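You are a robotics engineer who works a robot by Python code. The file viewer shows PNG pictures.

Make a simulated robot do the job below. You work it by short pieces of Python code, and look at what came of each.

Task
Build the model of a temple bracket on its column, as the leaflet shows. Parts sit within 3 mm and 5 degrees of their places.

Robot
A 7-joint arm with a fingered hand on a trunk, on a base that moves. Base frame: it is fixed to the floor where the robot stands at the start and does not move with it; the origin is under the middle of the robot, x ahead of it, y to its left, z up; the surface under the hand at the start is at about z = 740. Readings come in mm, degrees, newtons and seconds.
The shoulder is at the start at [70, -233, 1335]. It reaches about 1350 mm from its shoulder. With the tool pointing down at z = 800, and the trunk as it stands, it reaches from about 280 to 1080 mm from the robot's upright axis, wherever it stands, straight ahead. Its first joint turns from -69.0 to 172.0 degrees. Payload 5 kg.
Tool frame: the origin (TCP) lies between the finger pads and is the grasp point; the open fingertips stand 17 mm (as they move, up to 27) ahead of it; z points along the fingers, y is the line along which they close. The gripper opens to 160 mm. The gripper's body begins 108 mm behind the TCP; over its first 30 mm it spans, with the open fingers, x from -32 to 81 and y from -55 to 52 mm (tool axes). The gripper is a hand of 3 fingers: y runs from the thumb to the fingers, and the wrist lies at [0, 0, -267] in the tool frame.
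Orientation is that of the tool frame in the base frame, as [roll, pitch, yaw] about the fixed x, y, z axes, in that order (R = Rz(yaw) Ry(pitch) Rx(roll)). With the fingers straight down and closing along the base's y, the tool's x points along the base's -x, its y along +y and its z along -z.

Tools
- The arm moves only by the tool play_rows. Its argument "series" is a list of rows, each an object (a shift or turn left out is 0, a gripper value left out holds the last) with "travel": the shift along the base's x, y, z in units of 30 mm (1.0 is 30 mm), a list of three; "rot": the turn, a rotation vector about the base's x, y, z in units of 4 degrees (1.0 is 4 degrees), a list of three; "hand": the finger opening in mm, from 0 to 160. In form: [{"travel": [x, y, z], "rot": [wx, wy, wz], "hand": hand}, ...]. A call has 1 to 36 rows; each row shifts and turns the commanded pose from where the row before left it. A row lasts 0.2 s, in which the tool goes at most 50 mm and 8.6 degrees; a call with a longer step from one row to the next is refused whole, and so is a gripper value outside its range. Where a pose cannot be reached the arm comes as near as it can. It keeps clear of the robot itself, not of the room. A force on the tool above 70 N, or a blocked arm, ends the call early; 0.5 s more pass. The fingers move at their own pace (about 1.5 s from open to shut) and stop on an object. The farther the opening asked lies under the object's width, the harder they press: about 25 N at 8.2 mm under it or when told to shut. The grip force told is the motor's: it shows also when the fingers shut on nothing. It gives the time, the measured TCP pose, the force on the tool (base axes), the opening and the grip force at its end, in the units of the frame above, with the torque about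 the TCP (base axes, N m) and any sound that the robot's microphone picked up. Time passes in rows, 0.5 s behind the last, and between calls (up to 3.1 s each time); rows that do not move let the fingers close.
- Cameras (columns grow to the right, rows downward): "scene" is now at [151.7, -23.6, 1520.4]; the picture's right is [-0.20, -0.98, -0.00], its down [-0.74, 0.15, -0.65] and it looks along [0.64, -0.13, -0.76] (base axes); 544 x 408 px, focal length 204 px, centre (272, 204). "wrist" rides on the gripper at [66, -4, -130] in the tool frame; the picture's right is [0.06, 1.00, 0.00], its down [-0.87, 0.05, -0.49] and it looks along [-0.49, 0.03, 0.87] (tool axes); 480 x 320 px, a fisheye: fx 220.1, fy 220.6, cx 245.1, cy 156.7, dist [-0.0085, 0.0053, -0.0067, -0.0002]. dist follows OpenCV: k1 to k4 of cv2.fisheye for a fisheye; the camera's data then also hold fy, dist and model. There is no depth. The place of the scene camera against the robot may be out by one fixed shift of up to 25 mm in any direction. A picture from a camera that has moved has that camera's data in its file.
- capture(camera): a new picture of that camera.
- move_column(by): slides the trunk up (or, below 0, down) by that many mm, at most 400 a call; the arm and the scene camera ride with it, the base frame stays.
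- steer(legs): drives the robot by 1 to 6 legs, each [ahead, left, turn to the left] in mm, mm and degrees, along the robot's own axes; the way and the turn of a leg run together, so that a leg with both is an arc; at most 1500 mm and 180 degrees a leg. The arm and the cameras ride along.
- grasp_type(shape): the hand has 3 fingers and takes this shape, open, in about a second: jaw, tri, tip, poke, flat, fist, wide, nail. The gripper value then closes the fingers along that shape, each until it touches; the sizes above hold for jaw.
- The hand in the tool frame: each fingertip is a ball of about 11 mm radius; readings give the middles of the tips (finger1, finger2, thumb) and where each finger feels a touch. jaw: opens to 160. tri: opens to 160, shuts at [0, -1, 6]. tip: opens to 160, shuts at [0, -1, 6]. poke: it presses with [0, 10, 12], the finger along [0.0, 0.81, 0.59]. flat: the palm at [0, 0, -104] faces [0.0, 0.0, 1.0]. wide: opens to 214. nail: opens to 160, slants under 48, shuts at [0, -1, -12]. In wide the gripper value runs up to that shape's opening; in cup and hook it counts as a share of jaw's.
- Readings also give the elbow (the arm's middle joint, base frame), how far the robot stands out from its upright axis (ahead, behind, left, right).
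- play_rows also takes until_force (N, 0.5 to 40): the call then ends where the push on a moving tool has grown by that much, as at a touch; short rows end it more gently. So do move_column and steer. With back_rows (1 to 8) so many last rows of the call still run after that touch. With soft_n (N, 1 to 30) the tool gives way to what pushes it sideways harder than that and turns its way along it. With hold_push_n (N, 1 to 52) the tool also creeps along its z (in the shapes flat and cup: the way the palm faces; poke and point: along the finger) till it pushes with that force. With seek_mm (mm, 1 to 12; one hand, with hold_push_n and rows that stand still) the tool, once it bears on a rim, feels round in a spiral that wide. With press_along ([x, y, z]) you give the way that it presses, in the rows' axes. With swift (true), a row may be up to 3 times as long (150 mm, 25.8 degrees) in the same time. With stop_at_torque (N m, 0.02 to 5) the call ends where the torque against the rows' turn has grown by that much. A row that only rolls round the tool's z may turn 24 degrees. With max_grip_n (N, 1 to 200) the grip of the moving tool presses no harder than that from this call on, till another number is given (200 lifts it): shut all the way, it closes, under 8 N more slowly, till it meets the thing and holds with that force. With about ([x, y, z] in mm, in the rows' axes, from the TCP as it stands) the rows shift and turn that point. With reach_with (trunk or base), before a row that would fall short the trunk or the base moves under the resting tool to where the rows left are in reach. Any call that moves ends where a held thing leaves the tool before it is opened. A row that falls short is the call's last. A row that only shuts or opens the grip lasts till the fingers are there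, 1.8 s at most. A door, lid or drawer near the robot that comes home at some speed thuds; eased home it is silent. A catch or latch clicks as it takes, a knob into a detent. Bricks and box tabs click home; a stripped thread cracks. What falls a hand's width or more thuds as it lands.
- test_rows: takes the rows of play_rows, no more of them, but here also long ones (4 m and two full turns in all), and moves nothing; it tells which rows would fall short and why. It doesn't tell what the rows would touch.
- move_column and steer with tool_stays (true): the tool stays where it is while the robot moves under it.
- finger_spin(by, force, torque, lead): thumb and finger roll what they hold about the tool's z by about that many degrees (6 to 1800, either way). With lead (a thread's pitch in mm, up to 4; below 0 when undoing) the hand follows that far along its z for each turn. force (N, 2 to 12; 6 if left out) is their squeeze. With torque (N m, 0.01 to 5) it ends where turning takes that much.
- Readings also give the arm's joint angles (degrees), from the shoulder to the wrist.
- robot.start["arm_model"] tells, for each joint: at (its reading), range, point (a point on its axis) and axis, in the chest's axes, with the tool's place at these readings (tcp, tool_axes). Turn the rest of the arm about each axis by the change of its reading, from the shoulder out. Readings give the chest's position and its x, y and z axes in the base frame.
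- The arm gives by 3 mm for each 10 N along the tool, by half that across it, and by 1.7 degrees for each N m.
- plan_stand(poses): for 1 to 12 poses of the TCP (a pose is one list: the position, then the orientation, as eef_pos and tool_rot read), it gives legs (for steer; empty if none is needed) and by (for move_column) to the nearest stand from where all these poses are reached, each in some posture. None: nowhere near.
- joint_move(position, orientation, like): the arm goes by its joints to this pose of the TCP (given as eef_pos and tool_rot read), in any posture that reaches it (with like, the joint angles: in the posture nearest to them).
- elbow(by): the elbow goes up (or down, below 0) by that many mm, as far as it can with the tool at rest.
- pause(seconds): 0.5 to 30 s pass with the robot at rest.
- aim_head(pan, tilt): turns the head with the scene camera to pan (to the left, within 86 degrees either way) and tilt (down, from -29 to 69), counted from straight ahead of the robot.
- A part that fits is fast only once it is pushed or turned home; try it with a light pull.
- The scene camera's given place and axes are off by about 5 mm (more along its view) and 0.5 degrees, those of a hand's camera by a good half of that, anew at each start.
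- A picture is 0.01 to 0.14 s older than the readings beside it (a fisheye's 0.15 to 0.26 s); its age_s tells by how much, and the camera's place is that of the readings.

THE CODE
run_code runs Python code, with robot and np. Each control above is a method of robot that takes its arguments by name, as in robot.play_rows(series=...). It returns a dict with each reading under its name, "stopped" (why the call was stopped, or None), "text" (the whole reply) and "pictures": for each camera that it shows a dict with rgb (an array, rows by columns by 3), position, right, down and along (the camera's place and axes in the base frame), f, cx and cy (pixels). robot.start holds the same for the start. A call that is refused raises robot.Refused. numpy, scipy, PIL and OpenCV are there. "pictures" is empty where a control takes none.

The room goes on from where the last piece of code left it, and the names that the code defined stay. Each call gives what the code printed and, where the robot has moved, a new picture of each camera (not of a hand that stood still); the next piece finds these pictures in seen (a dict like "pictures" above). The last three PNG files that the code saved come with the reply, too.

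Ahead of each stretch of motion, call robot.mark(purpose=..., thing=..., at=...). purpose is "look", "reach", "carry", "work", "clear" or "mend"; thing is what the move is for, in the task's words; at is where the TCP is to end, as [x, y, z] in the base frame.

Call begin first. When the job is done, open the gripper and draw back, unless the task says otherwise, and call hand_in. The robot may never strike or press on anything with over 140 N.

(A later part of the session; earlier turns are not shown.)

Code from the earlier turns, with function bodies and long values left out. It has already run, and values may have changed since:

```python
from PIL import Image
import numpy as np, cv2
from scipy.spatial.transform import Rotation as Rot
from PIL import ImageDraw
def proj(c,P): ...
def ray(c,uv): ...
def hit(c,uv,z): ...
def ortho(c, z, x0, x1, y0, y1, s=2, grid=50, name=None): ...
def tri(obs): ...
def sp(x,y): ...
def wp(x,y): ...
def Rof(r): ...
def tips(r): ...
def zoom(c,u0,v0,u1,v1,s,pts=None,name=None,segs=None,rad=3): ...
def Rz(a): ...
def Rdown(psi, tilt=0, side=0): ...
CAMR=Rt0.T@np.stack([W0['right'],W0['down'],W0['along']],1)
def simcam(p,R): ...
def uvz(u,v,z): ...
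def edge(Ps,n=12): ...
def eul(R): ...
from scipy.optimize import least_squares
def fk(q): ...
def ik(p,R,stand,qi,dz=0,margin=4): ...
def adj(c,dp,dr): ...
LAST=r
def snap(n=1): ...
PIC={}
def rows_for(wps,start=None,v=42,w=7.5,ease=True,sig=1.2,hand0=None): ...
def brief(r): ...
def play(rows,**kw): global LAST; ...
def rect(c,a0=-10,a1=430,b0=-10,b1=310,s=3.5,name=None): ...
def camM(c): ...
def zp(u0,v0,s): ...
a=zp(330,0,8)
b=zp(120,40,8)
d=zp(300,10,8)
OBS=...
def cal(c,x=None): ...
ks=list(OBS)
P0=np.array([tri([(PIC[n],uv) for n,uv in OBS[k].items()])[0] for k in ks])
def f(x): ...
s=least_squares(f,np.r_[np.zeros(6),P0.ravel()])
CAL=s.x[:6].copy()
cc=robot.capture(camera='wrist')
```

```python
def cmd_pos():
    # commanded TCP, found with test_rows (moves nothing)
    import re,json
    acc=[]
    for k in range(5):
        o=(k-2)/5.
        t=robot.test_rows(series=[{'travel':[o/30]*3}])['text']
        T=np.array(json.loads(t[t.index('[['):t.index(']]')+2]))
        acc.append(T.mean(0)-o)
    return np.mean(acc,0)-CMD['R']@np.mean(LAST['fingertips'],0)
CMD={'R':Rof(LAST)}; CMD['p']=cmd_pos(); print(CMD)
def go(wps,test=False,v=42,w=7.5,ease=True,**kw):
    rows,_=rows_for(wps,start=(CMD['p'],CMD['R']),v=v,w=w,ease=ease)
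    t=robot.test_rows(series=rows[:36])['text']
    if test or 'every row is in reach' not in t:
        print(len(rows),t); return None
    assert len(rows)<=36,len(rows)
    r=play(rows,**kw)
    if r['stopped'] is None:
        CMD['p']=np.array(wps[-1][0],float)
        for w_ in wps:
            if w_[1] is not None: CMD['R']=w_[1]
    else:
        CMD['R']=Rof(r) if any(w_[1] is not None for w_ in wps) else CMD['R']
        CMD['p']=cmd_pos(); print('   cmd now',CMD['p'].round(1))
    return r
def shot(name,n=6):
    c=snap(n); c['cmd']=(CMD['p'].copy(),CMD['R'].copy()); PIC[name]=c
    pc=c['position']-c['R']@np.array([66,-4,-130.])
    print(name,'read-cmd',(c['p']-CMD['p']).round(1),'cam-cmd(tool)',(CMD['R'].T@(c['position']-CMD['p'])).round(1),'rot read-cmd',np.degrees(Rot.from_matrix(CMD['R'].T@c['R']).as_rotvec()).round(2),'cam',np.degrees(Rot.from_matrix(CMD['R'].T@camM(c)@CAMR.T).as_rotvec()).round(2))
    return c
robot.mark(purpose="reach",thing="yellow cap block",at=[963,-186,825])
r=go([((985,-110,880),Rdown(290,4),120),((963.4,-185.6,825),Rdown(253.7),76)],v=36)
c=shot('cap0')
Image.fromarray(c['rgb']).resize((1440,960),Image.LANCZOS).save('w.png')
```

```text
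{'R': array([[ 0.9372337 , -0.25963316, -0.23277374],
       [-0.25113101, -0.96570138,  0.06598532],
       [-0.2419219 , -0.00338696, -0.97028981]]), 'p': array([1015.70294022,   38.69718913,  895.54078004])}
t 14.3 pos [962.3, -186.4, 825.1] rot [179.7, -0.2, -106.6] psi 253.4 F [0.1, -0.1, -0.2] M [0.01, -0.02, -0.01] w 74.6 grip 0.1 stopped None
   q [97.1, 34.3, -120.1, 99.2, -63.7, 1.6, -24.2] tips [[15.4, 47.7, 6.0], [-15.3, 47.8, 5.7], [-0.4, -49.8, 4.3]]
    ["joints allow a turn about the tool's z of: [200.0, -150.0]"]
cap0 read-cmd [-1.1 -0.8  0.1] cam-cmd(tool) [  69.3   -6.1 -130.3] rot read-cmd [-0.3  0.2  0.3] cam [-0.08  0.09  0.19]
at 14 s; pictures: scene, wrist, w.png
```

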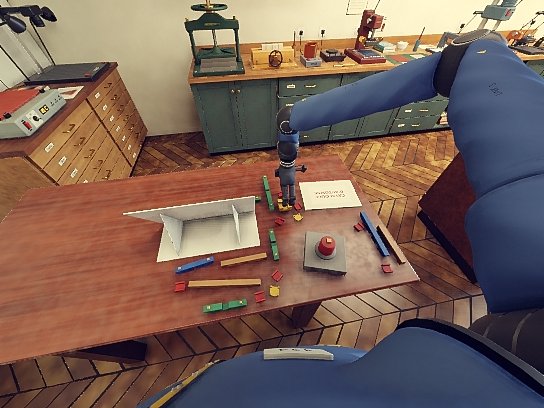

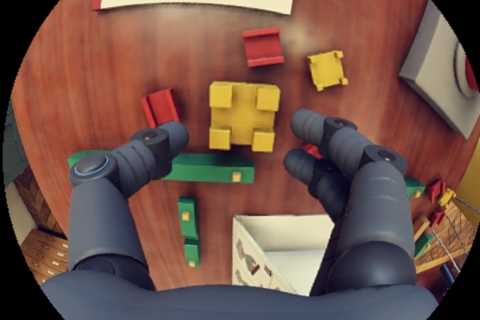

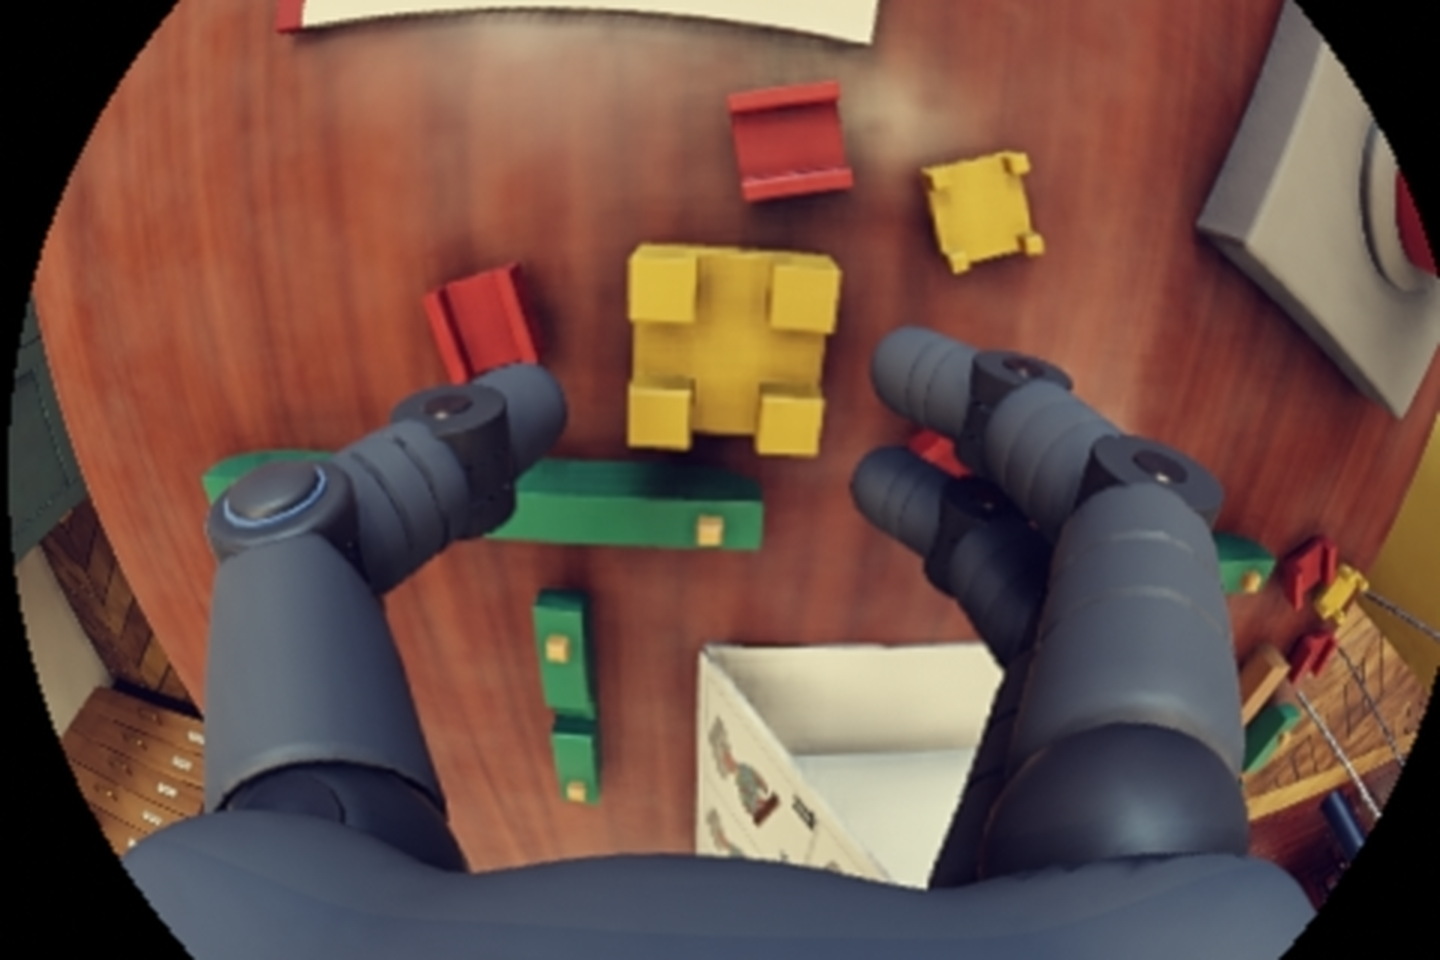

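```python
src=r'''
from scipy.spatial import ConvexHull
from scipy.ndimage import map_coordinates
def box(x0,x1,y0,y1,z0,z1): return np.array([[x,y,z] for x in(x0,x1) for y in(y0,y1) for z in(z0,z1)],float)
def loop(P): return [(P[i],P[(i+1)%len(P)]) for i in range(len(P))]
def rectl(x0,x1,y0,y1,z): return loop([(x0,y0,z),(x1,y0,z),(x1,y1,z),(x0,y1,z)])
def m_block(p,k,kind):
    a=p[k+'w']/2;h=p[k+'h'];hf=p[k+'hf'];s=p[k+'sl']/2;ht=p[k+'ht'];b=p[k+'wb']/2
    E=rectl(-b,b,-b,b,0)+rectl(-a,a,-a,a,ht); C=[np.vstack([box(-b,b,-b,b,0,0),box(-a,a,-a,a,ht,hf)])]
    for i in(-1,1):
        for j in(-1,1):
            E+=[((i*b,j*b,0),(i*a,j*a,ht)),((i*a,j*a,ht),(i*a,j*a,h))]
            if kind=='cross':
                E+=rectl(i*s,i*a,j*s,j*a,h)+[((i*s,j*s,hf),(i*s,j*s,h)),((i*s,j*a,hf),(i*s,j*a,h)),((i*a,j*s,hf),(i*a,j*s,h)),((i*s,j*s,hf),(i*a,j*s,hf)),((i*s,j*s,hf),(i*s,j*a,hf))]
                C.append(box(i*s,i*a,j*s,j*a,hf-1,h))
            else: E+=[((i*a,j*s,hf),(i*a,j*s,h))]
        E+=[((i*a,-s,hf),(i*a,s,hf))]
        if kind=='cross': E+=[((-s,i*a,hf),(s,i*a,hf))]
        else:
            E+=rectl(-a,a,i*s,i*a,h)+[((-a,i*s,hf),(a,i*s,hf))]; C.append(box(-a,a,i*s,i*a,hf-1,h))
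    return E,C
def m_arm(p,L,ps,up,notches=(0,),curve=True):
    l=L/2;w=p['aw']/2;H=p['ah'];n=p['nw']/2;nd=p['nd'];he=p['he'] if curve else 0.01;lc=p['lc'] if curve else 1
    E=[];C=[]
    prof=[(l-lc,0),(l-lc*.6,he*.12),(l-lc*.25,he*.45),(l,he)]
    for i in(-1,1):
        E+=[((i*l,-w,H),(i*l,w,H)),((i*l,-w,he),(i*l,w,he))]
        for j in(-1,1): E+=[((i*l,j*w,he),(i*l,j*w,H))]
        x0=max(notches)+n
        C.append(np.array([(i*x,j*w,z) for j in(-1,1) for x,z in prof+[(l,H),(x0,H),(x0,0)]]))
        if ps:
            q=p['pw']/2; qt=p['pt']/2; hh=H+p['ph']
            E+=rectl(i*ps-qt,i*ps+qt,-qt,qt,hh)+rectl(i*ps-q,i*ps+q,-q,q,H)
            C.append(np.vstack([box(i*ps-q,i*ps+q,-q,q,H-1,H),box(i*ps-qt,i*ps+qt,-qt,qt,hh,hh)]))
    cuts=sorted(notches)
    def spans(a):
        xs=[-a]+[c+s*n for c in cuts for s in(-1,1)]+[a]; return list(zip(xs[::2],xs[1::2]))
    for j in(-1,1):
        E+=[((a,j*w,H),(b,j*w,H)) for a,b in (spans(l) if up else [(-l,l)])]
        E+=[((a,j*w,0),(b,j*w,0)) for a,b in (spans(l-lc) if not up else [(-l+lc,l-lc)])]
    z0,z1=(H,H-nd) if up else (0,nd)
    for c in cuts:
        E+=rectl(c-n,c+n,-w,w,z1)
        for i in(-1,1):
            E+=[((c+i*n,-w,z0),(c+i*n,w,z0))]+[((c+i*n,j*w,z0),(c+i*n,j*w,z1)) for j in(-1,1)]
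        C.append(box(c-n-1,c+n+1,-w,w,z1,H-z0))
    for a,b in zip(cuts[:-1],cuts[1:]): C.append(box(a+n,b-n,-w,w,0,H))
    return E,C
def m_beam(p,L):
    l=L/2;w=p['bw']/2;H=p['bh']
    return rectl(-l,l,-w,w,0)+rectl(-l,l,-w,w,H)+[((i*l,j*w,0),(i*l,j*w,H)) for i in(-1,1) for j in(-1,1)],[box(-l,l,-w,w,0,H)]
def circ(r,z,n=20): return [(r*np.cos(t),r*np.sin(t),z) for t in np.arange(n)*2*np.pi/n]
def m_col(p):
    a=p['plw']/2;h=p['plh'];zc=p['colh'];t=p['tw']/2;tt=p['tt']/2;th=zc+p['th']
    E=rectl(-a,a,-a,a,0)+rectl(-a,a,-a,a,h)+[((i*a,j*a,0),(i*a,j*a,h)) for i in(-1,1) for j in(-1,1)]
    E+=loop(circ(p['colr'],zc))+rectl(-t,t,-t,t,zc)+rectl(-tt,tt,-tt,tt,th)
    return E,[box(-a,a,-a,a,0,h),np.array(circ(p['colr']+1.5,h)+circ(p['colr']+1.5,zc-8)+circ(p['colr'],zc)),np.vstack([box(-t,t,-t,t,zc-1,zc),box(-tt,tt,-tt,tt,th,th)]),np.array(circ(42,h)+circ(42,h+5))]
AK=['aw','ah','nw','nd','he','lc']; PK=['pw','pt','ph']; BK=['w','h','hf','sl','ht','wb']
TYPES={'cap':(lambda p:m_block(p,'c','cross'),['c'+k for k in BK]),
 'yel':(lambda p:m_block(p,'s','cross'),['s'+k for k in BK]),
 'red':(lambda p:m_block(p,'s','chan'),['s'+k for k in BK]),
 'gs':(lambda p:m_arm(p,p['Ls'],p['ps'],True),AK+PK+['Ls','ps']),
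 'gl':(lambda p:m_arm(p,p['Ll'],p['pl'],True),AK+PK+['Ll','pl']),
 'bs':(lambda p:m_arm(p,p['Lb'],p['pb'],False),AK+PK+['Lb','pb']),
 'bl':(lambda p:m_arm(p,p['Lbl'],0,False,(-p['pb'],0,p['pb']),False),AK[:4]+['Lbl','pb']),
 'ws':(lambda p:m_beam(p,p['Lws']),['bw','bh','Lws']),'wl':(lambda p:m_beam(p,p['Lwl']),['bw','bh','Lwl']),
 'col':(m_col,['plw','plh','colh','colr','tw','tt','th'])}
D6=['x','y','z','a','b','c']
def rv(v): return Rot.from_rotvec(np.radians(v)).as_matrix()
def get6(p,n): return np.array([p[n+'.'+k] for k in D6])
def set6(n,v):
    for k,x in zip(D6,v): PAR[n+'.'+k]=float(x)
def toolpose(p,pic):
    d=get6(p,pic); P,R=PIC[pic]['T']; return P+d[:3],rv(d[3:])@R
def camera(p,pic):
    P,R=toolpose(p,pic); m=get6(p,'mount'); M=R@rv(m[3:])@CAMR
    c=dict(PIC[pic]); c.update(position=P+R@m[:3],right=M[:,0],down=M[:,1],along=M[:,2]); return c
def partpose(p,n,pic=None):
    d=get6(p,n); R=rv([d[3],d[4],0])@Rz(d[5]); t=d[:3].copy(); fr=PART[n][1]
    if fr=='table': t[2]+=p['tz']
    if fr=='tool':
        P,Rt=toolpose(p,pic); Rt=Rt@np.diag([1,-1,-1.]); return P+Rt@t,Rt@R
    return t,R
def addpart(n,ty,x,y,yaw,z=0,fr='table'): PART[n]=(ty,fr); set6(n,[x,y,z,0,0,yaw])
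def fingermask(im):
    f=cv2.GaussianBlur(im,(0,0),.8).astype(int); R,G,B=f[...,0],f[...,1],f[...,2]
    m=((B>=R-4)&(B>=G-4)&(B-R<48)&(f.max(-1)<175)&~((B>2.1*R+6))).astype(np.uint8)
    m=cv2.morphologyEx(m,cv2.MORPH_CLOSE,np.ones((3,3),np.uint8)); m=cv2.morphologyEx(m,cv2.MORPH_OPEN,cv2.getStructuringElement(cv2.MORPH_ELLIPSE,(11,11)))
    n,lab=cv2.connectedComponents(m); m=(lab==lab[312,240]).astype(np.uint8)
    m=cv2.morphologyEx(m,cv2.MORPH_CLOSE,cv2.getStructuringElement(cv2.MORPH_ELLIPSE,(9,9)))
    yy,xx=np.mgrid[:320,:480]; m[np.hypot(xx-245,yy-157)>232]=1
    return cv2.dilate(m,cv2.getStructuringElement(cv2.MORPH_ELLIPSE,(7,7)))>0
def hulls(p,pic):
    H=[]
    for n in PIC[pic]['parts']:
        t,R=partpose(p,n,pic)
        for C in TYPES[PART[n][0]][0](p)[1]: H.append(np.unique(ConvexHull(C@R.T+t).equations.round(6),axis=0))
    return H
def visible(P,o,H,eps=.12):
    d=o-P; vis=np.ones(len(P),bool)
    for Q in H:
        f=P@Q[:,:3].T+Q[:,3]+eps; g=d@Q[:,:3].T; g=np.where(abs(g)<1e-9,1e-9,g); t=-f/g
        t0=np.maximum(np.where(g<0,t,-1).max(1),0); t1=np.minimum(np.where(g>0,t,2).min(1),1)
        vis&=~(t1>t0)
    return vis
def samples(p,pic,n,H,step=2.):
    c=camera(p,pic); t,R=partpose(p,n,pic); E=np.array(TYPES[PART[n][0]][0](p)[0],float); W=E@R.T+t
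    L=np.linalg.norm(proj(c,W[:,0])-proj(c,W[:,1]),axis=1); I=[];Tt=[]
    for i,l in enumerate(L):
        if l<3.2 or l>600: continue
        k=max(1,int((l-2.4)/step)); I+=[i]*k; Tt+=list((1.2+(np.arange(k)+.5)*(l-2.4)/k)/l)
    if not I: return None
    I=np.array(I);Tt=np.array(Tt); P=W[I,0]+(W[I,1]-W[I,0])*Tt[:,None]; uv=proj(c,P)
    ok=(uv[:,0]>3)&(uv[:,0]<476)&(uv[:,1]>3)&(uv[:,1]<316)
    ok[ok]&=~PIC[pic]['mask'][uv[ok,1].round().astype(int),uv[ok,0].round().astype(int)]
    if ok.any(): ok[ok]&=visible(P[ok],c['position'],H)
    if not ok.any(): return None
    I,Tt,P,uv=I[ok],Tt[ok],P[ok],uv[ok]
    tg=proj(c,P+(W[I,1]-W[I,0])*1e-3)-uv; tg/=np.linalg.norm(tg,axis=1,keepdims=True)
    return I,Tt,uv,tg
def match(p,pic,names,rng=2.5,thr=5):
    H=hulls(p,pic); im=PIC[pic]['rgb'].astype(float); out=[]
    S={n:samples(p,pic,n,H) for n in PIC[pic]['parts']}; S={n:s for n,s in S.items() if s}
    if not S: return out
    alluv=np.vstack([s[2] for s in S.values()]); alltg=np.vstack([s[3] for s in S.values()])
    for n in names:
        if n not in S: continue
        I,Tt,uv,tg=S[n]; nr=np.stack([-tg[:,1],tg[:,0]],1); o=np.arange(-rng-.75,rng+.76,.25)
        Q=uv[:,None,None]+nr[:,None,None]*o[None,:,None,None]+tg[:,None,None]*np.array([-.8,0,.8])[None,None,:,None]
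        pr=np.stack([map_coordinates(im[...,k],[Q[...,1],Q[...,0]],order=3,mode='nearest').mean(2) for k in range(3)],-1)
        g=(pr[:,4:]-pr[:,:-4]); Y=g@[.299,.587,.114]; g=np.sqrt(Y**2+.12*((g-Y[...,None])**2).sum(-1)); oo=o[2:-2]
        pk=(g[:,1:-1]>g[:,:-2])&(g[:,1:-1]>=g[:,2:])
        sc=np.where(pk,g[:,1:-1]*np.exp(-.5*(oo[1:-1]/(rng*.7))**2),0); j=sc.argmax(1)+1; r=np.arange(len(j))
        a,b,c_=g[r,j-1],g[r,j],g[r,j+1]; off=oo[j]+.25*.5*(a-c_)/np.minimum(a-2*b+c_,-1e-6)
        w=np.clip(b/25,0,1)*(sc.max(1)>0)*(b>thr)
        dd=alluv[None]-uv[:,None]; dn=np.abs((dd*nr[:,None]).sum(-1)); dt=np.abs((dd*tg[:,None]).sum(-1)); par=np.abs(tg@alltg.T)>.85
        w*=np.where(((dn>.35)&(dn<2.0)&(dt<1.3)&par).any(1),.3,1)
        k=w>0
        if k.sum()>2: out.append((pic,n,I[k],Tt[k],(uv+nr*off[:,None])[k],nr[k],w[k]))
    return out
def resid(p,m):
    pic,n,I,Tt,uv,nr,w=m; t,R=partpose(p,n,pic); E=np.array(TYPES[PART[n][0]][0](p)[0],float)
    P=(E[I,0]+(E[I,1]-E[I,0])*Tt[:,None])@R.T+t
    return ((proj(camera(p,pic),P)-uv)*nr).sum(1)
def fit(pics,names,free,rngs=(3,2,1.5,1.2),prior=None,show=True):
    """free: {param: sigma of prior about its value now (or about prior[param])}"""
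    ks=list(free); ix={k:i for i,k in enumerate(ks)}; mu=np.array([(prior or {}).get(k,PAR[k]) for k in ks]); sg=np.array([free[k] for k in ks])
    for rng in rngs:
        M=[m for pic in pics for m in match(PAR,pic,[n for n in names if n in PIC[pic]['parts']],rng)]
        for it in range(2):
            x=np.array([PAR[k] for k in ks]); A=np.diag(1/sg**2); b=(mu-x)/sg**2; rs=[]
            for m in M:
                dep=[m[0]+'.'+k for k in D6]+[m[1]+'.'+k for k in D6]+['mount.'+k for k in D6]+['tz']+TYPES[PART[m[1]][0]][1]
                dep=[k for k in dep if k in ix]; r=resid(PAR,m); rs.append(r)
                if not dep: continue
                J=[]
                for k in dep:
                    PAR[k]+=.01; J.append((resid(PAR,m)-r)/.01); PAR[k]-=.01
                J=np.array(J).T; w=m[6]/(1+(r/(rng*.3))**2)/.6**2; ii=[ix[k] for k in dep]
                A[np.ix_(ii,ii)]+=J.T@(J*w[:,None]); b[ii]-=J.T@(w*r)
            dx=np.linalg.solve(A,b)
            for k,v in zip(ks,dx): PAR[k]+=v
    sd=dict(zip(ks,np.sqrt(np.diag(np.linalg.inv(A)))))
    if show: print('fit n',sum(len(r) for r in rs),'med|r| %.2f'%np.median(abs(np.concatenate(rs))))
    return sd
def overlay(pic,names=None,s=6,name='w.png',pad=12,roi=None,extra=None):
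    H=hulls(PAR,pic); S={n:samples(PAR,pic,n,H,1.2) for n in PIC[pic]['parts']}
    if roi is None:
        uv=np.vstack([S[n][2] for n in (names or S) if S.get(n)]); roi=[max(0,int(uv[:,0].min()-pad)),max(0,int(uv[:,1].min()-pad)),min(480,int(uv[:,0].max()+pad)),min(320,int(uv[:,1].max()+pad))]
    u0,v0,u1,v1=roi; s=int(max(2,min(s,1300/(u1-u0),1000/(v1-v0))))
    I=zoom(PIC[pic],u0,v0,u1,v1,s); D=ImageDraw.Draw(I)
    for n,x in S.items():
        if x:
            for q in (x[2]-[u0,v0]+.5)*s: D.rectangle([q[0]-.5,q[1]-.5,q[0]+.5,q[1]+.5],fill=(0,255,255))
    if extra is not None:
        for q in (proj(camera(PAR,pic),extra)-[u0,v0]+.5)*s: D.rectangle([q[0]-1,q[1]-1,q[0]+1,q[1]+1],fill=(255,0,255))
    if name: I.save(name)
    return I
def fr(names,keys='xyc',sp=5,sa=5): return {n+'.'+k:(sp if k in 'xyz' else sa) for n in names for k in keys}
def show6(*ns):
    for n in ns: print(n,get6(PAR,n).round(2))
'''
open('fitlib.py','w').write(src); exec(src)
PAR=dict(tz=739.7,cw=60,ch=32,chf=20,csl=21,cht=12,cwb=46,sw=33,sh=16,shf=10,ssl=22,sht=6,swb=25,aw=19.5,ah=24,nw=21,nd=12,he=14,lc=30,pw=8,pt=7,ph=5,Ls=143,ps=54,Ll=239,pl=102,Lb=143,pb=54,Lbl=220,bw=19.5,bh=18,Lws=180,Lwl=270,plw=156,plh=30,colh=104,colr=27,tw=16,tt=14,th=10)
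PART={}
MP=np.array([66.8,-4.85,-130.]); BOFF=np.array([.7,-1.7,0])
def register(pic,parts):
    c=PIC[pic]; R=camM(c)@CAMR.T; U_,_,Vt=np.linalg.svd(R); R=U_@Vt; R=R@rv(ROFF)
    c['T']=(c['position']-R@MP-BOFF,R); c['parts']=list(parts); c['mask']=fingermask(c['rgb']); set6(pic,np.zeros(6))
U_,_,Vt=np.linalg.svd(CAMR); CAMR=U_@Vt
ROFF=-np.mean([np.degrees(Rot.from_matrix(c['R'].T@camM(c)@CAMR.T).as_rotvec()) for c in PIC.values()],0); print(ROFF)
addpart('cap','cap',963,-184.5,-16.3); addpart('LG','gl',1081.3,-149.5,-15.2); addpart('G3','gs',1072.6,-28.5,72.5)
addpart('Y1','yel',876,-211,5); addpart('R5','red',928,-250,-5); addpart('R6','red',1040,-217,-90); addpart('R4','red',890,-128,30)
for k in PIC: register(k,list(PART))
set6('mount',np.r_[MP+CAMR@[3,3,1],CAMR@CAL[3:]-ROFF])
Image.fromarray(np.vstack([np.hstack([np.array(overlay(k,roi=[0,0,480,320],s=2,name=None)) for k in row]) for row in (['cap0'],['stand'])])).save('w.png')
Image.fromarray(np.hstack([PIC[k]['mask'].astype(np.uint8)*255 for k in PIC])[::2,::2]).save('s.png')
```

```text
[-0.16247929  0.04105069 -0.02245985]
at 14 s; pictures: w.png, s.png
```

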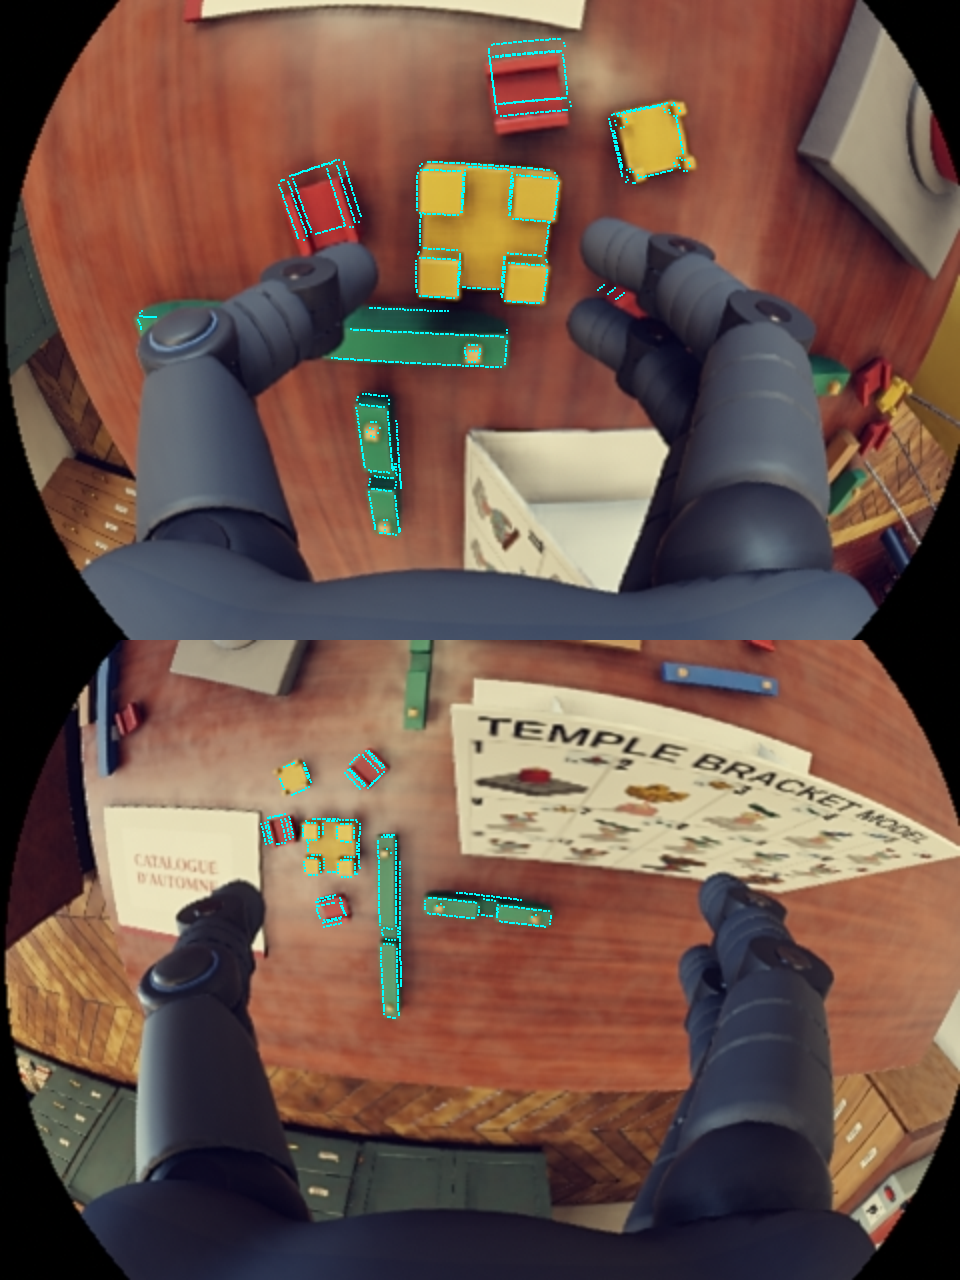

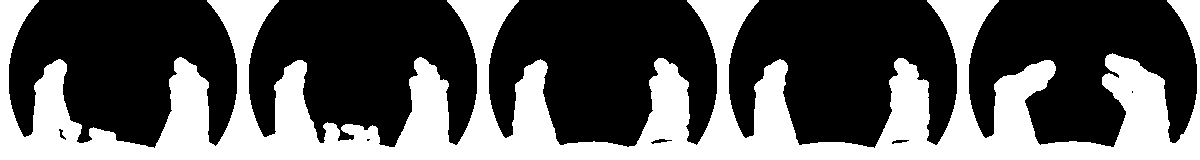

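```python
def coarse(pics,n,rxy=8,rc=9,st=1.,sc=3.,keys='xyc'):
    data=[]
    for pic in pics:
        s=samples(PAR,pic,n,hulls(PAR,pic),2.)
        if s is None: continue
        im=cv2.GaussianBlur(PIC[pic]['rgb'].astype(np.float32),(0,0),.6)
        gx=cv2.Sobel(im,cv2.CV_32F,1,0)/8; gy=cv2.Sobel(im,cv2.CV_32F,0,1)/8; gx[PIC[pic]['mask']]=0; gy[PIC[pic]['mask']]=0
        E=np.array(TYPES[PART[n][0]][0](PAR)[0],float); P=E[s[0],0]+(E[s[0],1]-E[s[0],0])*s[1][:,None]
        data.append((pic,camera(PAR,pic),P,np.stack([-s[3][:,1],s[3][:,0]],1),gx,gy))
    x0=get6(PAR,n); g=np.arange(-rxy,rxy+.01,st); DX=np.array([[a,b,0] for a in g for b in g]); best=(-1,)
    for dc in np.arange(-rc,rc+.01,sc):
        PAR[n+'.c']=x0[5]+dc; tot=0
        for pic,c,P,nr,gx,gy in data:
            t,R=partpose(PAR,n,pic); Dw=DX if PART[n][1]!='tool' else DX@(toolpose(PAR,pic)[1]@np.diag([1,-1,-1.])).T
            uv=proj(c,(P@R.T+t)[None]+Dw[:,None]).astype(np.float32)
            a=cv2.remap(gx,uv[...,0],uv[...,1],1)*nr[None,:,0,None]+cv2.remap(gy,uv[...,0],uv[...,1],1)*nr[None,:,1,None]
            tot=tot+np.sqrt(np.linalg.norm(a,axis=-1)).sum(1)
        i=np.argmax(tot)
        if tot[i]>best[0]: best=(tot[i],DX[i],dc)
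    set6(n,x0+np.r_[best[1],0,0,best[2]])
PIC['leaf1']['mask'][104:,:382]=True; PIC['leaf2']['mask'][55:,:322]=True
P4=['stand','leaf1','leaf2','cap0']
for n in ['R5','R6','R4','Y1']: coarse(['stand','leaf2','cap0'],n,10,12)
N1=list(PART)
FM={'mount.'+k:(3 if k in 'xyz' else .4) for k in D6}
mprior={'mount.'+k:v for k,v in zip(D6,np.r_[MP,-ROFF*0])}
sd=fit(P4,N1,{**fr(N1),**FM,**fr(P4,D6,.5,.12),'tz':2},prior=mprior)
SH=['cw','ch','chf','csl','cht','cwb','sw','sh','shf','ssl','sht','swb','aw','ah','nw','nd','he','pt','ph','Ls','ps','Ll','pl']
zero=lambda pics:{p+'.'+k:0 for p in pics for k in D6}
sd=fit(P4,N1,{**fr(N1),**FM,**fr(P4,D6,.5,.12),'tz':2,**{k:1.5 for k in SH}},prior={**mprior,**zero(P4)},rngs=(2,1.5,1.2,1.2))
show6('mount',*P4,*N1); print({k:(round(PAR[k],2),round(sd[k],2)) for k in SH+['tz']+list(FM)})
overlay('cap0',roi=[135,15,355,190],name='w.png'); overlay('leaf2',roi=[215,0,450,150],name='s.png');
```

```text
fit n 2227 med|r| 0.30
fit n 2260 med|r| 0.19
mount [ 6.3340e+01 -1.2400e+00 -1.2974e+02 -5.0000e-02 -1.8000e-01 -5.2000e-01]
stand [-0.23  0.01  0.29 -0.04  0.06 -0.06]
leaf1 [-0.   -0.63 -0.2   0.05 -0.01  0.1 ]
leaf2 [-0.04  0.31  0.27 -0.08  0.01 -0.05]
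cap0 [ 0.26  0.29 -0.39  0.06 -0.01  0.05]
cap [ 961.72 -183.74    0.      0.      0.    -16.25]
LG [1080.82 -149.28    0.      0.      0.    -15.04]
G3 [1072.8   -28.05    0.      0.      0.     72.29]
Y1 [ 873.55 -210.44    0.      0.      0.      5.56]
R5 [ 930.43 -241.5     0.      0.      0.     -2.89]
R6 [1039.3  -208.33    0.      0.      0.    -90.6 ]
R4 [ 890.97 -121.53    0.      0.      0.     28.49]
{'cw': (np.float64(58.65), np.float64(0.21)), 'ch': (np.float64(34.26), np.float64(0.32)), 'chf': (np.float64(22.44), np.float64(0.36)), 'csl': (np.float64(21.28), np.float64(0.16)), 'cht': (np.float64(13.81), np.float64(0.66)), 'cwb': (np.float64(44.56), np.float64(0.99)), 'sw': (np.float64(32.35), np.float64(0.15)), 'sh': (np.float64(18.09), np.float64(0.35)), 'shf': (np.float64(10.12), np.float64(0.37)), 'ssl': (np.float64(21.75), np.float64(0.18)), 'sht': (np.float64(8.17), np.float64(0.57)), 'swb': (np.float64(25.6), np.float64(0.95)), 'aw': (np.float64(20.15), np.float64(0.11)), 'ah': (np.float64(24.78), np.float64(0.28)), 'nw': (np.float64(21.22), np.float64(0.32)), 'nd': (np.float64(13.32), np.float64(0.36)), 'he': (np.float64(12.92), np.float64(0.82)), 'pt': (np.float64(7.48), np.float64(0.31)), 'ph': (np.float64(6.62), np.float64(0.41)), 'Ls': (np.float64(143.94), np.float64(0.47)), 'ps': (np.float64(53.85), np.float64(0.23)), 'Ll': (np.float64(240.41), np.float64(0.75)), 'pl': (np.float64(102.33), np.float64(0.39)), 'tz': (np.float64(739.62), np.float64(1.65)), 'mount.x': (np.float64(63.34), np.float64(0.77)), 'mount.y': (np.float64(-1.24), np.float64(0.85)), 'mount.z': (np.float64(-129.74), np.float64(1.66)), 'mount.a': (np.float64(-0.05), np.float64(0.09)), 'mount.b': (np.float64(-0.18), np.float64(0.1)), 'mount.c': (np.float64(-0.52), np.float64(0.18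))}
at 14 s; pictures: w.png, s.png
```

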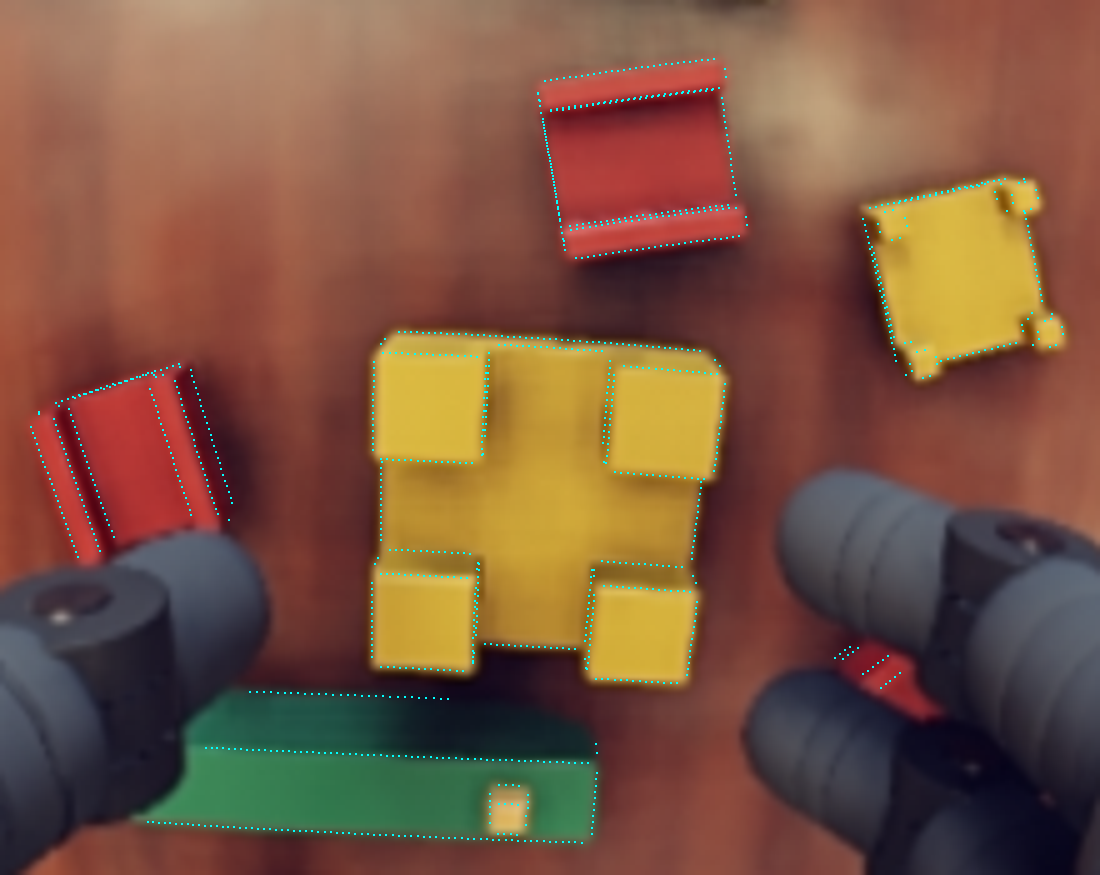

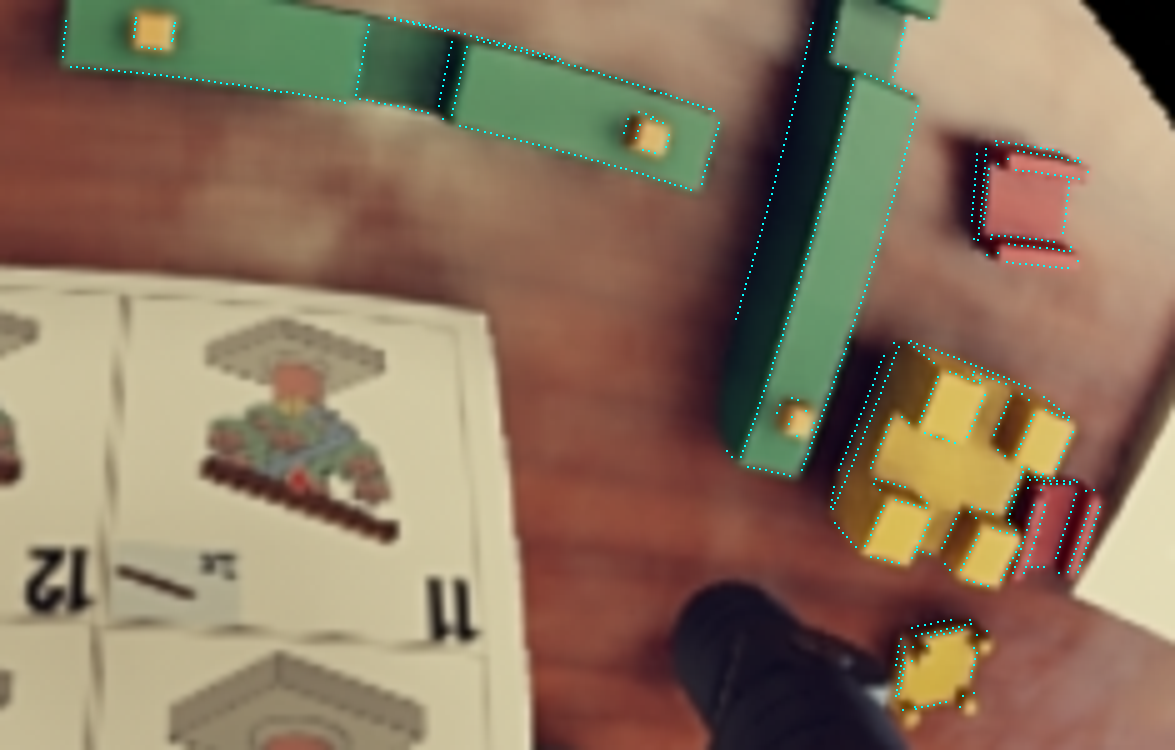

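```python
def ballpts(pic,r=11,n=40):
    P,R=toolpose(PAR,pic); c=camera(PAR,pic); out=[]
    for t in PIC[pic].get('reading',robot.start)['fingertips']:
        C=P+R@np.array(t); d=C-c['position']; d/=np.linalg.norm(d); e1=np.cross(d,c['down']); e1/=np.linalg.norm(e1); e2=np.cross(d,e1)
        out+=[C+r*(np.cos(a)*e1+np.sin(a)*e2) for a in np.arange(n)*2*np.pi/n]
    return np.array(out)
overlay('cap0',roi=[130,90,350,200],name='w.png',extra=ballpts('cap0'))
new={'G2':('gs',795,-50,-15),'G1':('gs',650,212,75),'BS':('bs',852,275,77),'BL':('bl',650,-462,-16),'WL':('wl',727,185,66),'W1':('ws',783,90,76),'W2':('ws',580,-497,-15),
 'Y2':('yel',620,29,-30),'R1':('red',622,85,85),'R2':('red',665,-4,-72),'R3':('red',788,338,85),'R7':('red',702,-432,95),'R8':('red',508,-398,70),'COL':('col',669,-213,-35.3)}
for n,(ty,x,y,a) in new.items(): addpart(n,ty,x,y,a)
PIC['start']['parts']=list(PART); PIC['stand']['parts']=list(PART); PIC['cap0']['parts']=N1+['COL']
fit(['start'],N1,fr(['start'],D6,1.5,.3)); show6('start')
overlay('start',roi=[40,0,420,170],name='s.png');
```

```text
fit n 302 med|r| 0.21
start [-0.52 -0.76  0.09 -0.04  0.02 -0.04]
at 14 s; pictures: w.png, s.png
```

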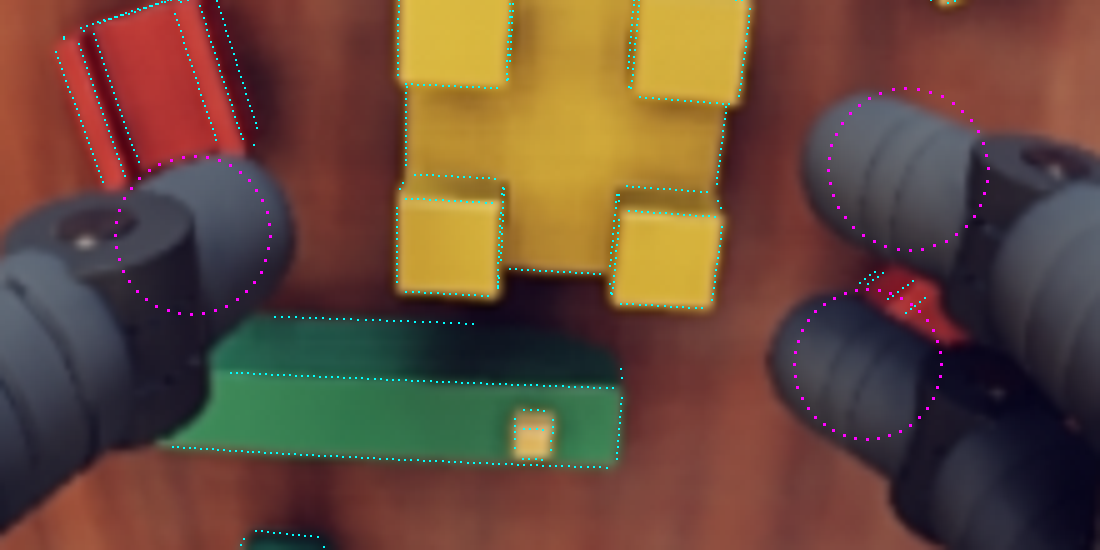

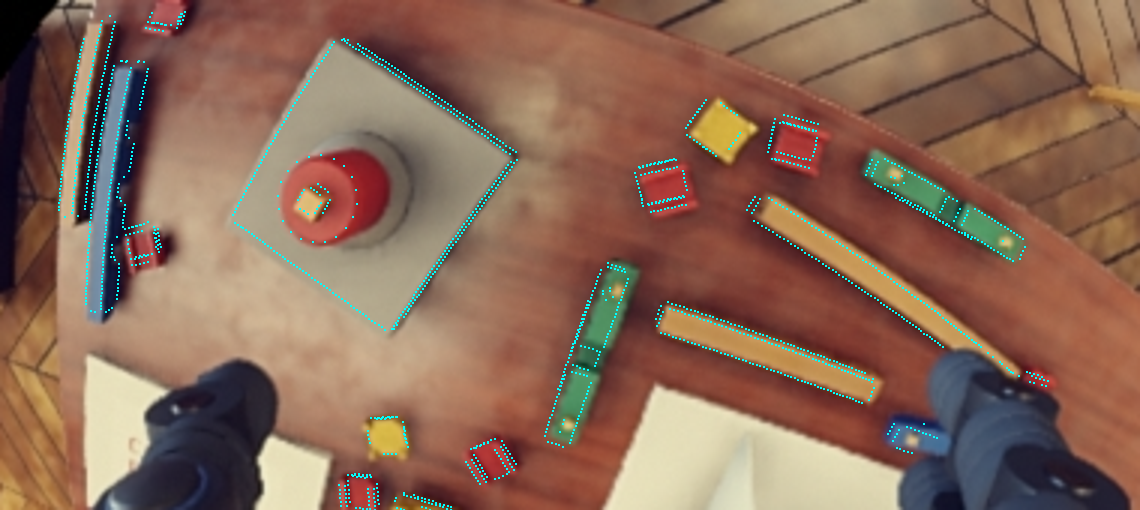

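```python
PIC['stand']['mask'][20:125,225:]|=True
PIC['stand']['mask'][20:28,330:400]=False
for n in new: coarse(['start','stand'] if n in('BS','BL','R7','G2') else ['start'],n,10,6)
N2=list(new); P5=['start']+P4
SH2=['Lb','pb','Lbl','bw','bh','Lws','Lwl','plw','plh','colh','colr','tw','tt','th']
sd=fit(['start','stand','cap0'],N2,{**fr(N2),**{k:(6 if k[0]=='L' or k=='colh' else 2) for k in SH2}},rngs=(4,3,2,1.5,1.2))
show6(*N2); print({k:(float(round(PAR[k],1)),float(round(sd[k],1))) for k in SH2})
overlay('start',roi=[40,0,420,170],name='s.png'); overlay('cap0',roi=[380,0,480,150],name='w.png');
```

```text
fit n 1351 med|r| 0.17
G2 [792.24 -44.33   0.     0.     0.   -15.74]
G1 [647.61 208.8    0.     0.     0.    73.72]
BS [843.2  271.73   0.     0.     0.    84.22]
BL [ 657.37 -461.4     0.      0.      0.    -16.05]
WL [725.86 192.32   0.     0.     0.    66.57]
W1 [781.87  94.6    0.     0.     0.    76.64]
W2 [ 587.45 -496.44    0.      0.      0.    -14.59]
Y2 [621.97  33.57   0.     0.     0.   -30.64]
R1 [625.49  89.43   0.     0.     0.    81.16]
R2 [ 6.6802e+02  4.7000e-01  0.0000e+00  0.0000e+00  0.0000e+00 -6.8960e+01]
R3 [784.   343.17   0.     0.     0.    78.87]
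R7 [ 709.35 -435.79    0.      0.      0.    100.14]
R8 [ 507.8  -396.67    0.      0.      0.     74.1 ]
COL [ 670.95 -216.23    0.      0.      0.    -34.25]
{'Lb': (143.9, 1.6), 'pb': (54.2, 0.7), 'Lbl': (221.1, 1.6), 'bw': (21.1, 0.3), 'bh': (18.3, 0.8), 'Lws': (180.3, 1.3), 'Lwl': (269.8, 5.2), 'plw': (158.6, 0.2), 'plh': (33.2, 0.3), 'colh': (98.4, 1.1), 'colr': (26.2, 0.4), 'tw': (15.8, 1.7), 'tt': (14.7, 0.9), 'th': (10.6, 1.4)}
at 14 s; pictures: s.png, w.png
```

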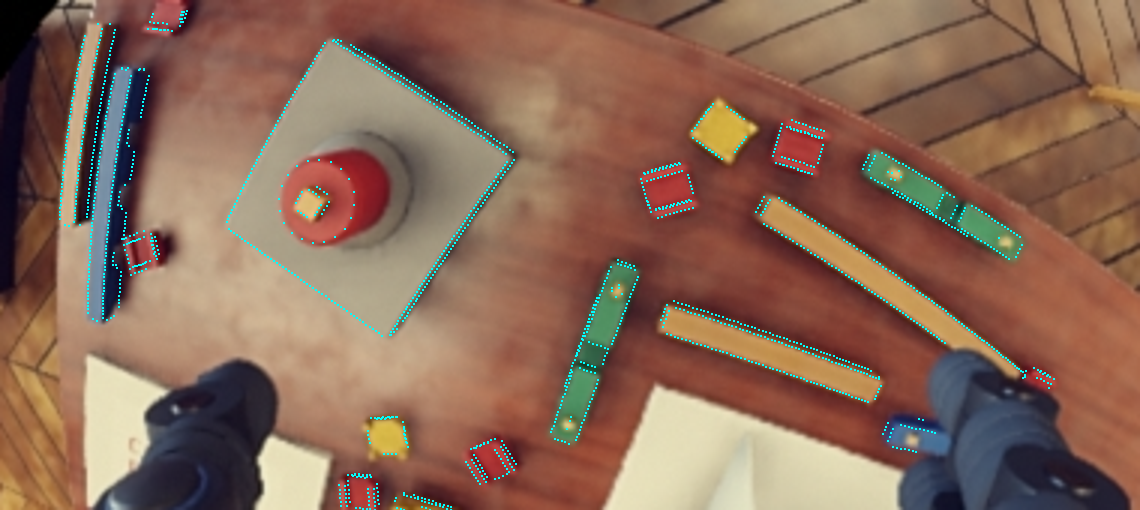

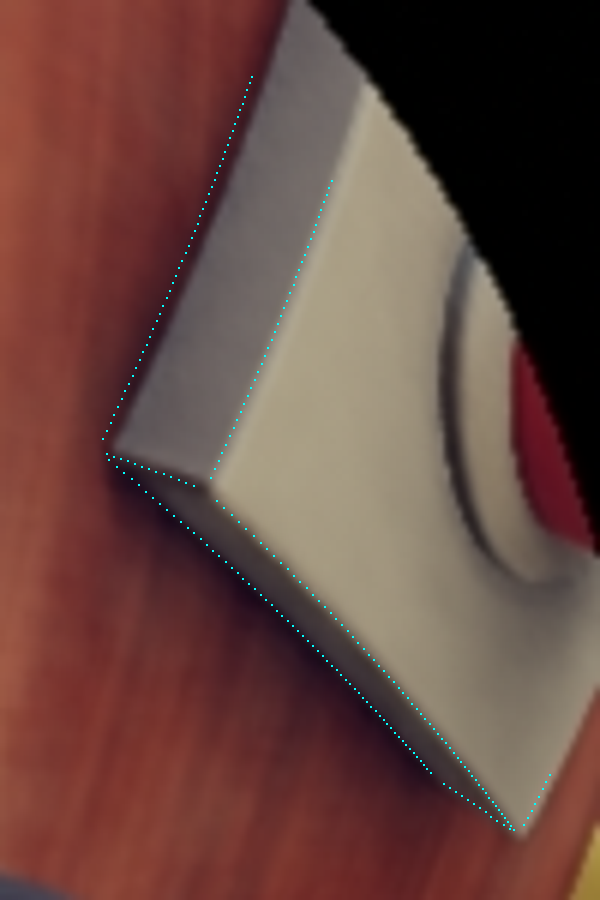

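```python
def toolhit(pic,uv,x):
    P,R=toolpose(PAR,pic); c=camera(PAR,pic); o=R.T@(c['position']-P); d=R.T@ray(c,uv); return o+d*(x-o[0])/d[0]
for nm,uv,x in [('f dist',wp(1020,365),26),('f mid',wp(1160,465),28),('t dist',wp(447,405),12),('t mid',wp(280,497),15)]:
    print(nm,toolhit('cap0',uv,x).round(1),toolhit('cap0',uv,x+2).round(1))
P,R=toolpose(PAR,'cap0'); print(P-CMD['p'],np.degrees(Rot.from_matrix(R@CMD['R'].T).as_rotvec()))
for k in P5:
    P,R=toolpose(PAR,k); print(k,(P-PIC[k]['p']).round(2),np.degrees(Rot.from_matrix(R@PIC[k]['R'].T).as_rotvec()).round(2))
```

```text
f dist [ 26.   57.9 -14.5] [ 28.   54.8 -20.7]
f mid [ 28.   63.4 -57.9] [ 30.   59.8 -62. ]
t dist [ 12.  -53.3 -20. ] [ 14.  -51.2 -24.3]
t mid [ 15.  -65.6 -60.4] [ 17.  -63.  -63.3]
[-0.36985988 -0.9015858  -0.21592994] [ 0.0040091   0.25798814 -0.11441292]
start [-0.71 -0.64  0.35] [ 0.13  0.06 -0.02]
stand [ 0.16 -0.03  0.25] [-0.14  0.01 -0.07]
leaf1 [ 0.53 -0.26 -1.29] [ 0.06  0.03 -0.08]
leaf2 [-1.03  0.72 -0.35] [-0.13 -0.12 -0.01]
cap0 [ 0.73 -0.1  -0.32] [ 0.11 -0.09  0.19]
at 14 s; pictures: none, as the robot has not moved
```

```python
g=np.array([961.1,-183.0,763.8])
robot.mark(purpose="reach",thing="yellow cap block",at=g.round().tolist())
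r=go([((961.1,-183.0,800),Rdown(253.8),69),(g,None,68)],v=20)
r=play([{'hand':45}],max_grip_n=14)
c=shot('cap1'); register('cap1',N1+['COL'])
sd=fit(['cap1'],[n for n in N1 if n!='cap'],fr(['cap1'],D6,.7,.2)); show6('cap1')
old=get6(PAR,'cap'); sd=fit(['cap1'],['cap'],fr(['cap'],'xyc')); print((get6(PAR,'cap')-old).round(2))
overlay('cap1',roi=[130,10,360,200]);
```

```text
t 16.6 pos [961.0, -184.0, 764.3] rot [179.7, -0.3, -106.5] psi 253.5 F [-0.7, -0.4, -0.8] M [0.03, -0.06, 0.02] w 67.8 grip 0.1 stopped None
   q [92.7, 32.9, -121.5, 96.4, -60.3, -1.1, -25.5] tips [[14.2, 44.5, 6.0], [-14.7, 43.3, 6.0], [0.2, -46.2, 5.2]]
    ["joints allow a turn about the tool's z of: [200.0, -150.0]"]
t 17.9 pos [961.1, -183.7, 764.5] rot [179.7, -0.3, -106.5] psi 253.5 F [0.3, -0.3, 0.0] M [-0.03, 0.04, -0.01] w 53.4 grip 14.0 stopped None
   q [92.7, 32.9, -121.5, 96.4, -60.3, -1.1, -25.5] tips [[14.7, 37.6, 6.3], [-15.5, 37.1, 6.0], [0.3, -38.2, 5.2]]
    ['mean force: [0.32, 0.08, -0.14]', 'touch: [[15.1, 28.9, 7.0], [-14.7, 28.7, 6.1], [-0.4, -29.3, 5.0]]', "joints allow a turn about the tool's z of: [200.0, -150.0]"]
cap1 read-cmd [ 0.  -0.7  0.7] cam-cmd(tool) [  67.    -5.5 -129.9] rot read-cmd [-0.3  0.3  0.3] cam [-0.16  0.17  0.23]
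fit n 713 med|r| 0.25
cap1 [ 0.16 -1.2   0.58  0.11 -0.12  0.04]
fit n 336 med|r| 0.28
[-0.8   0.33  0.    0.    0.    0.1 ]
at 18 s; pictures: scene, wrist, w.png
```

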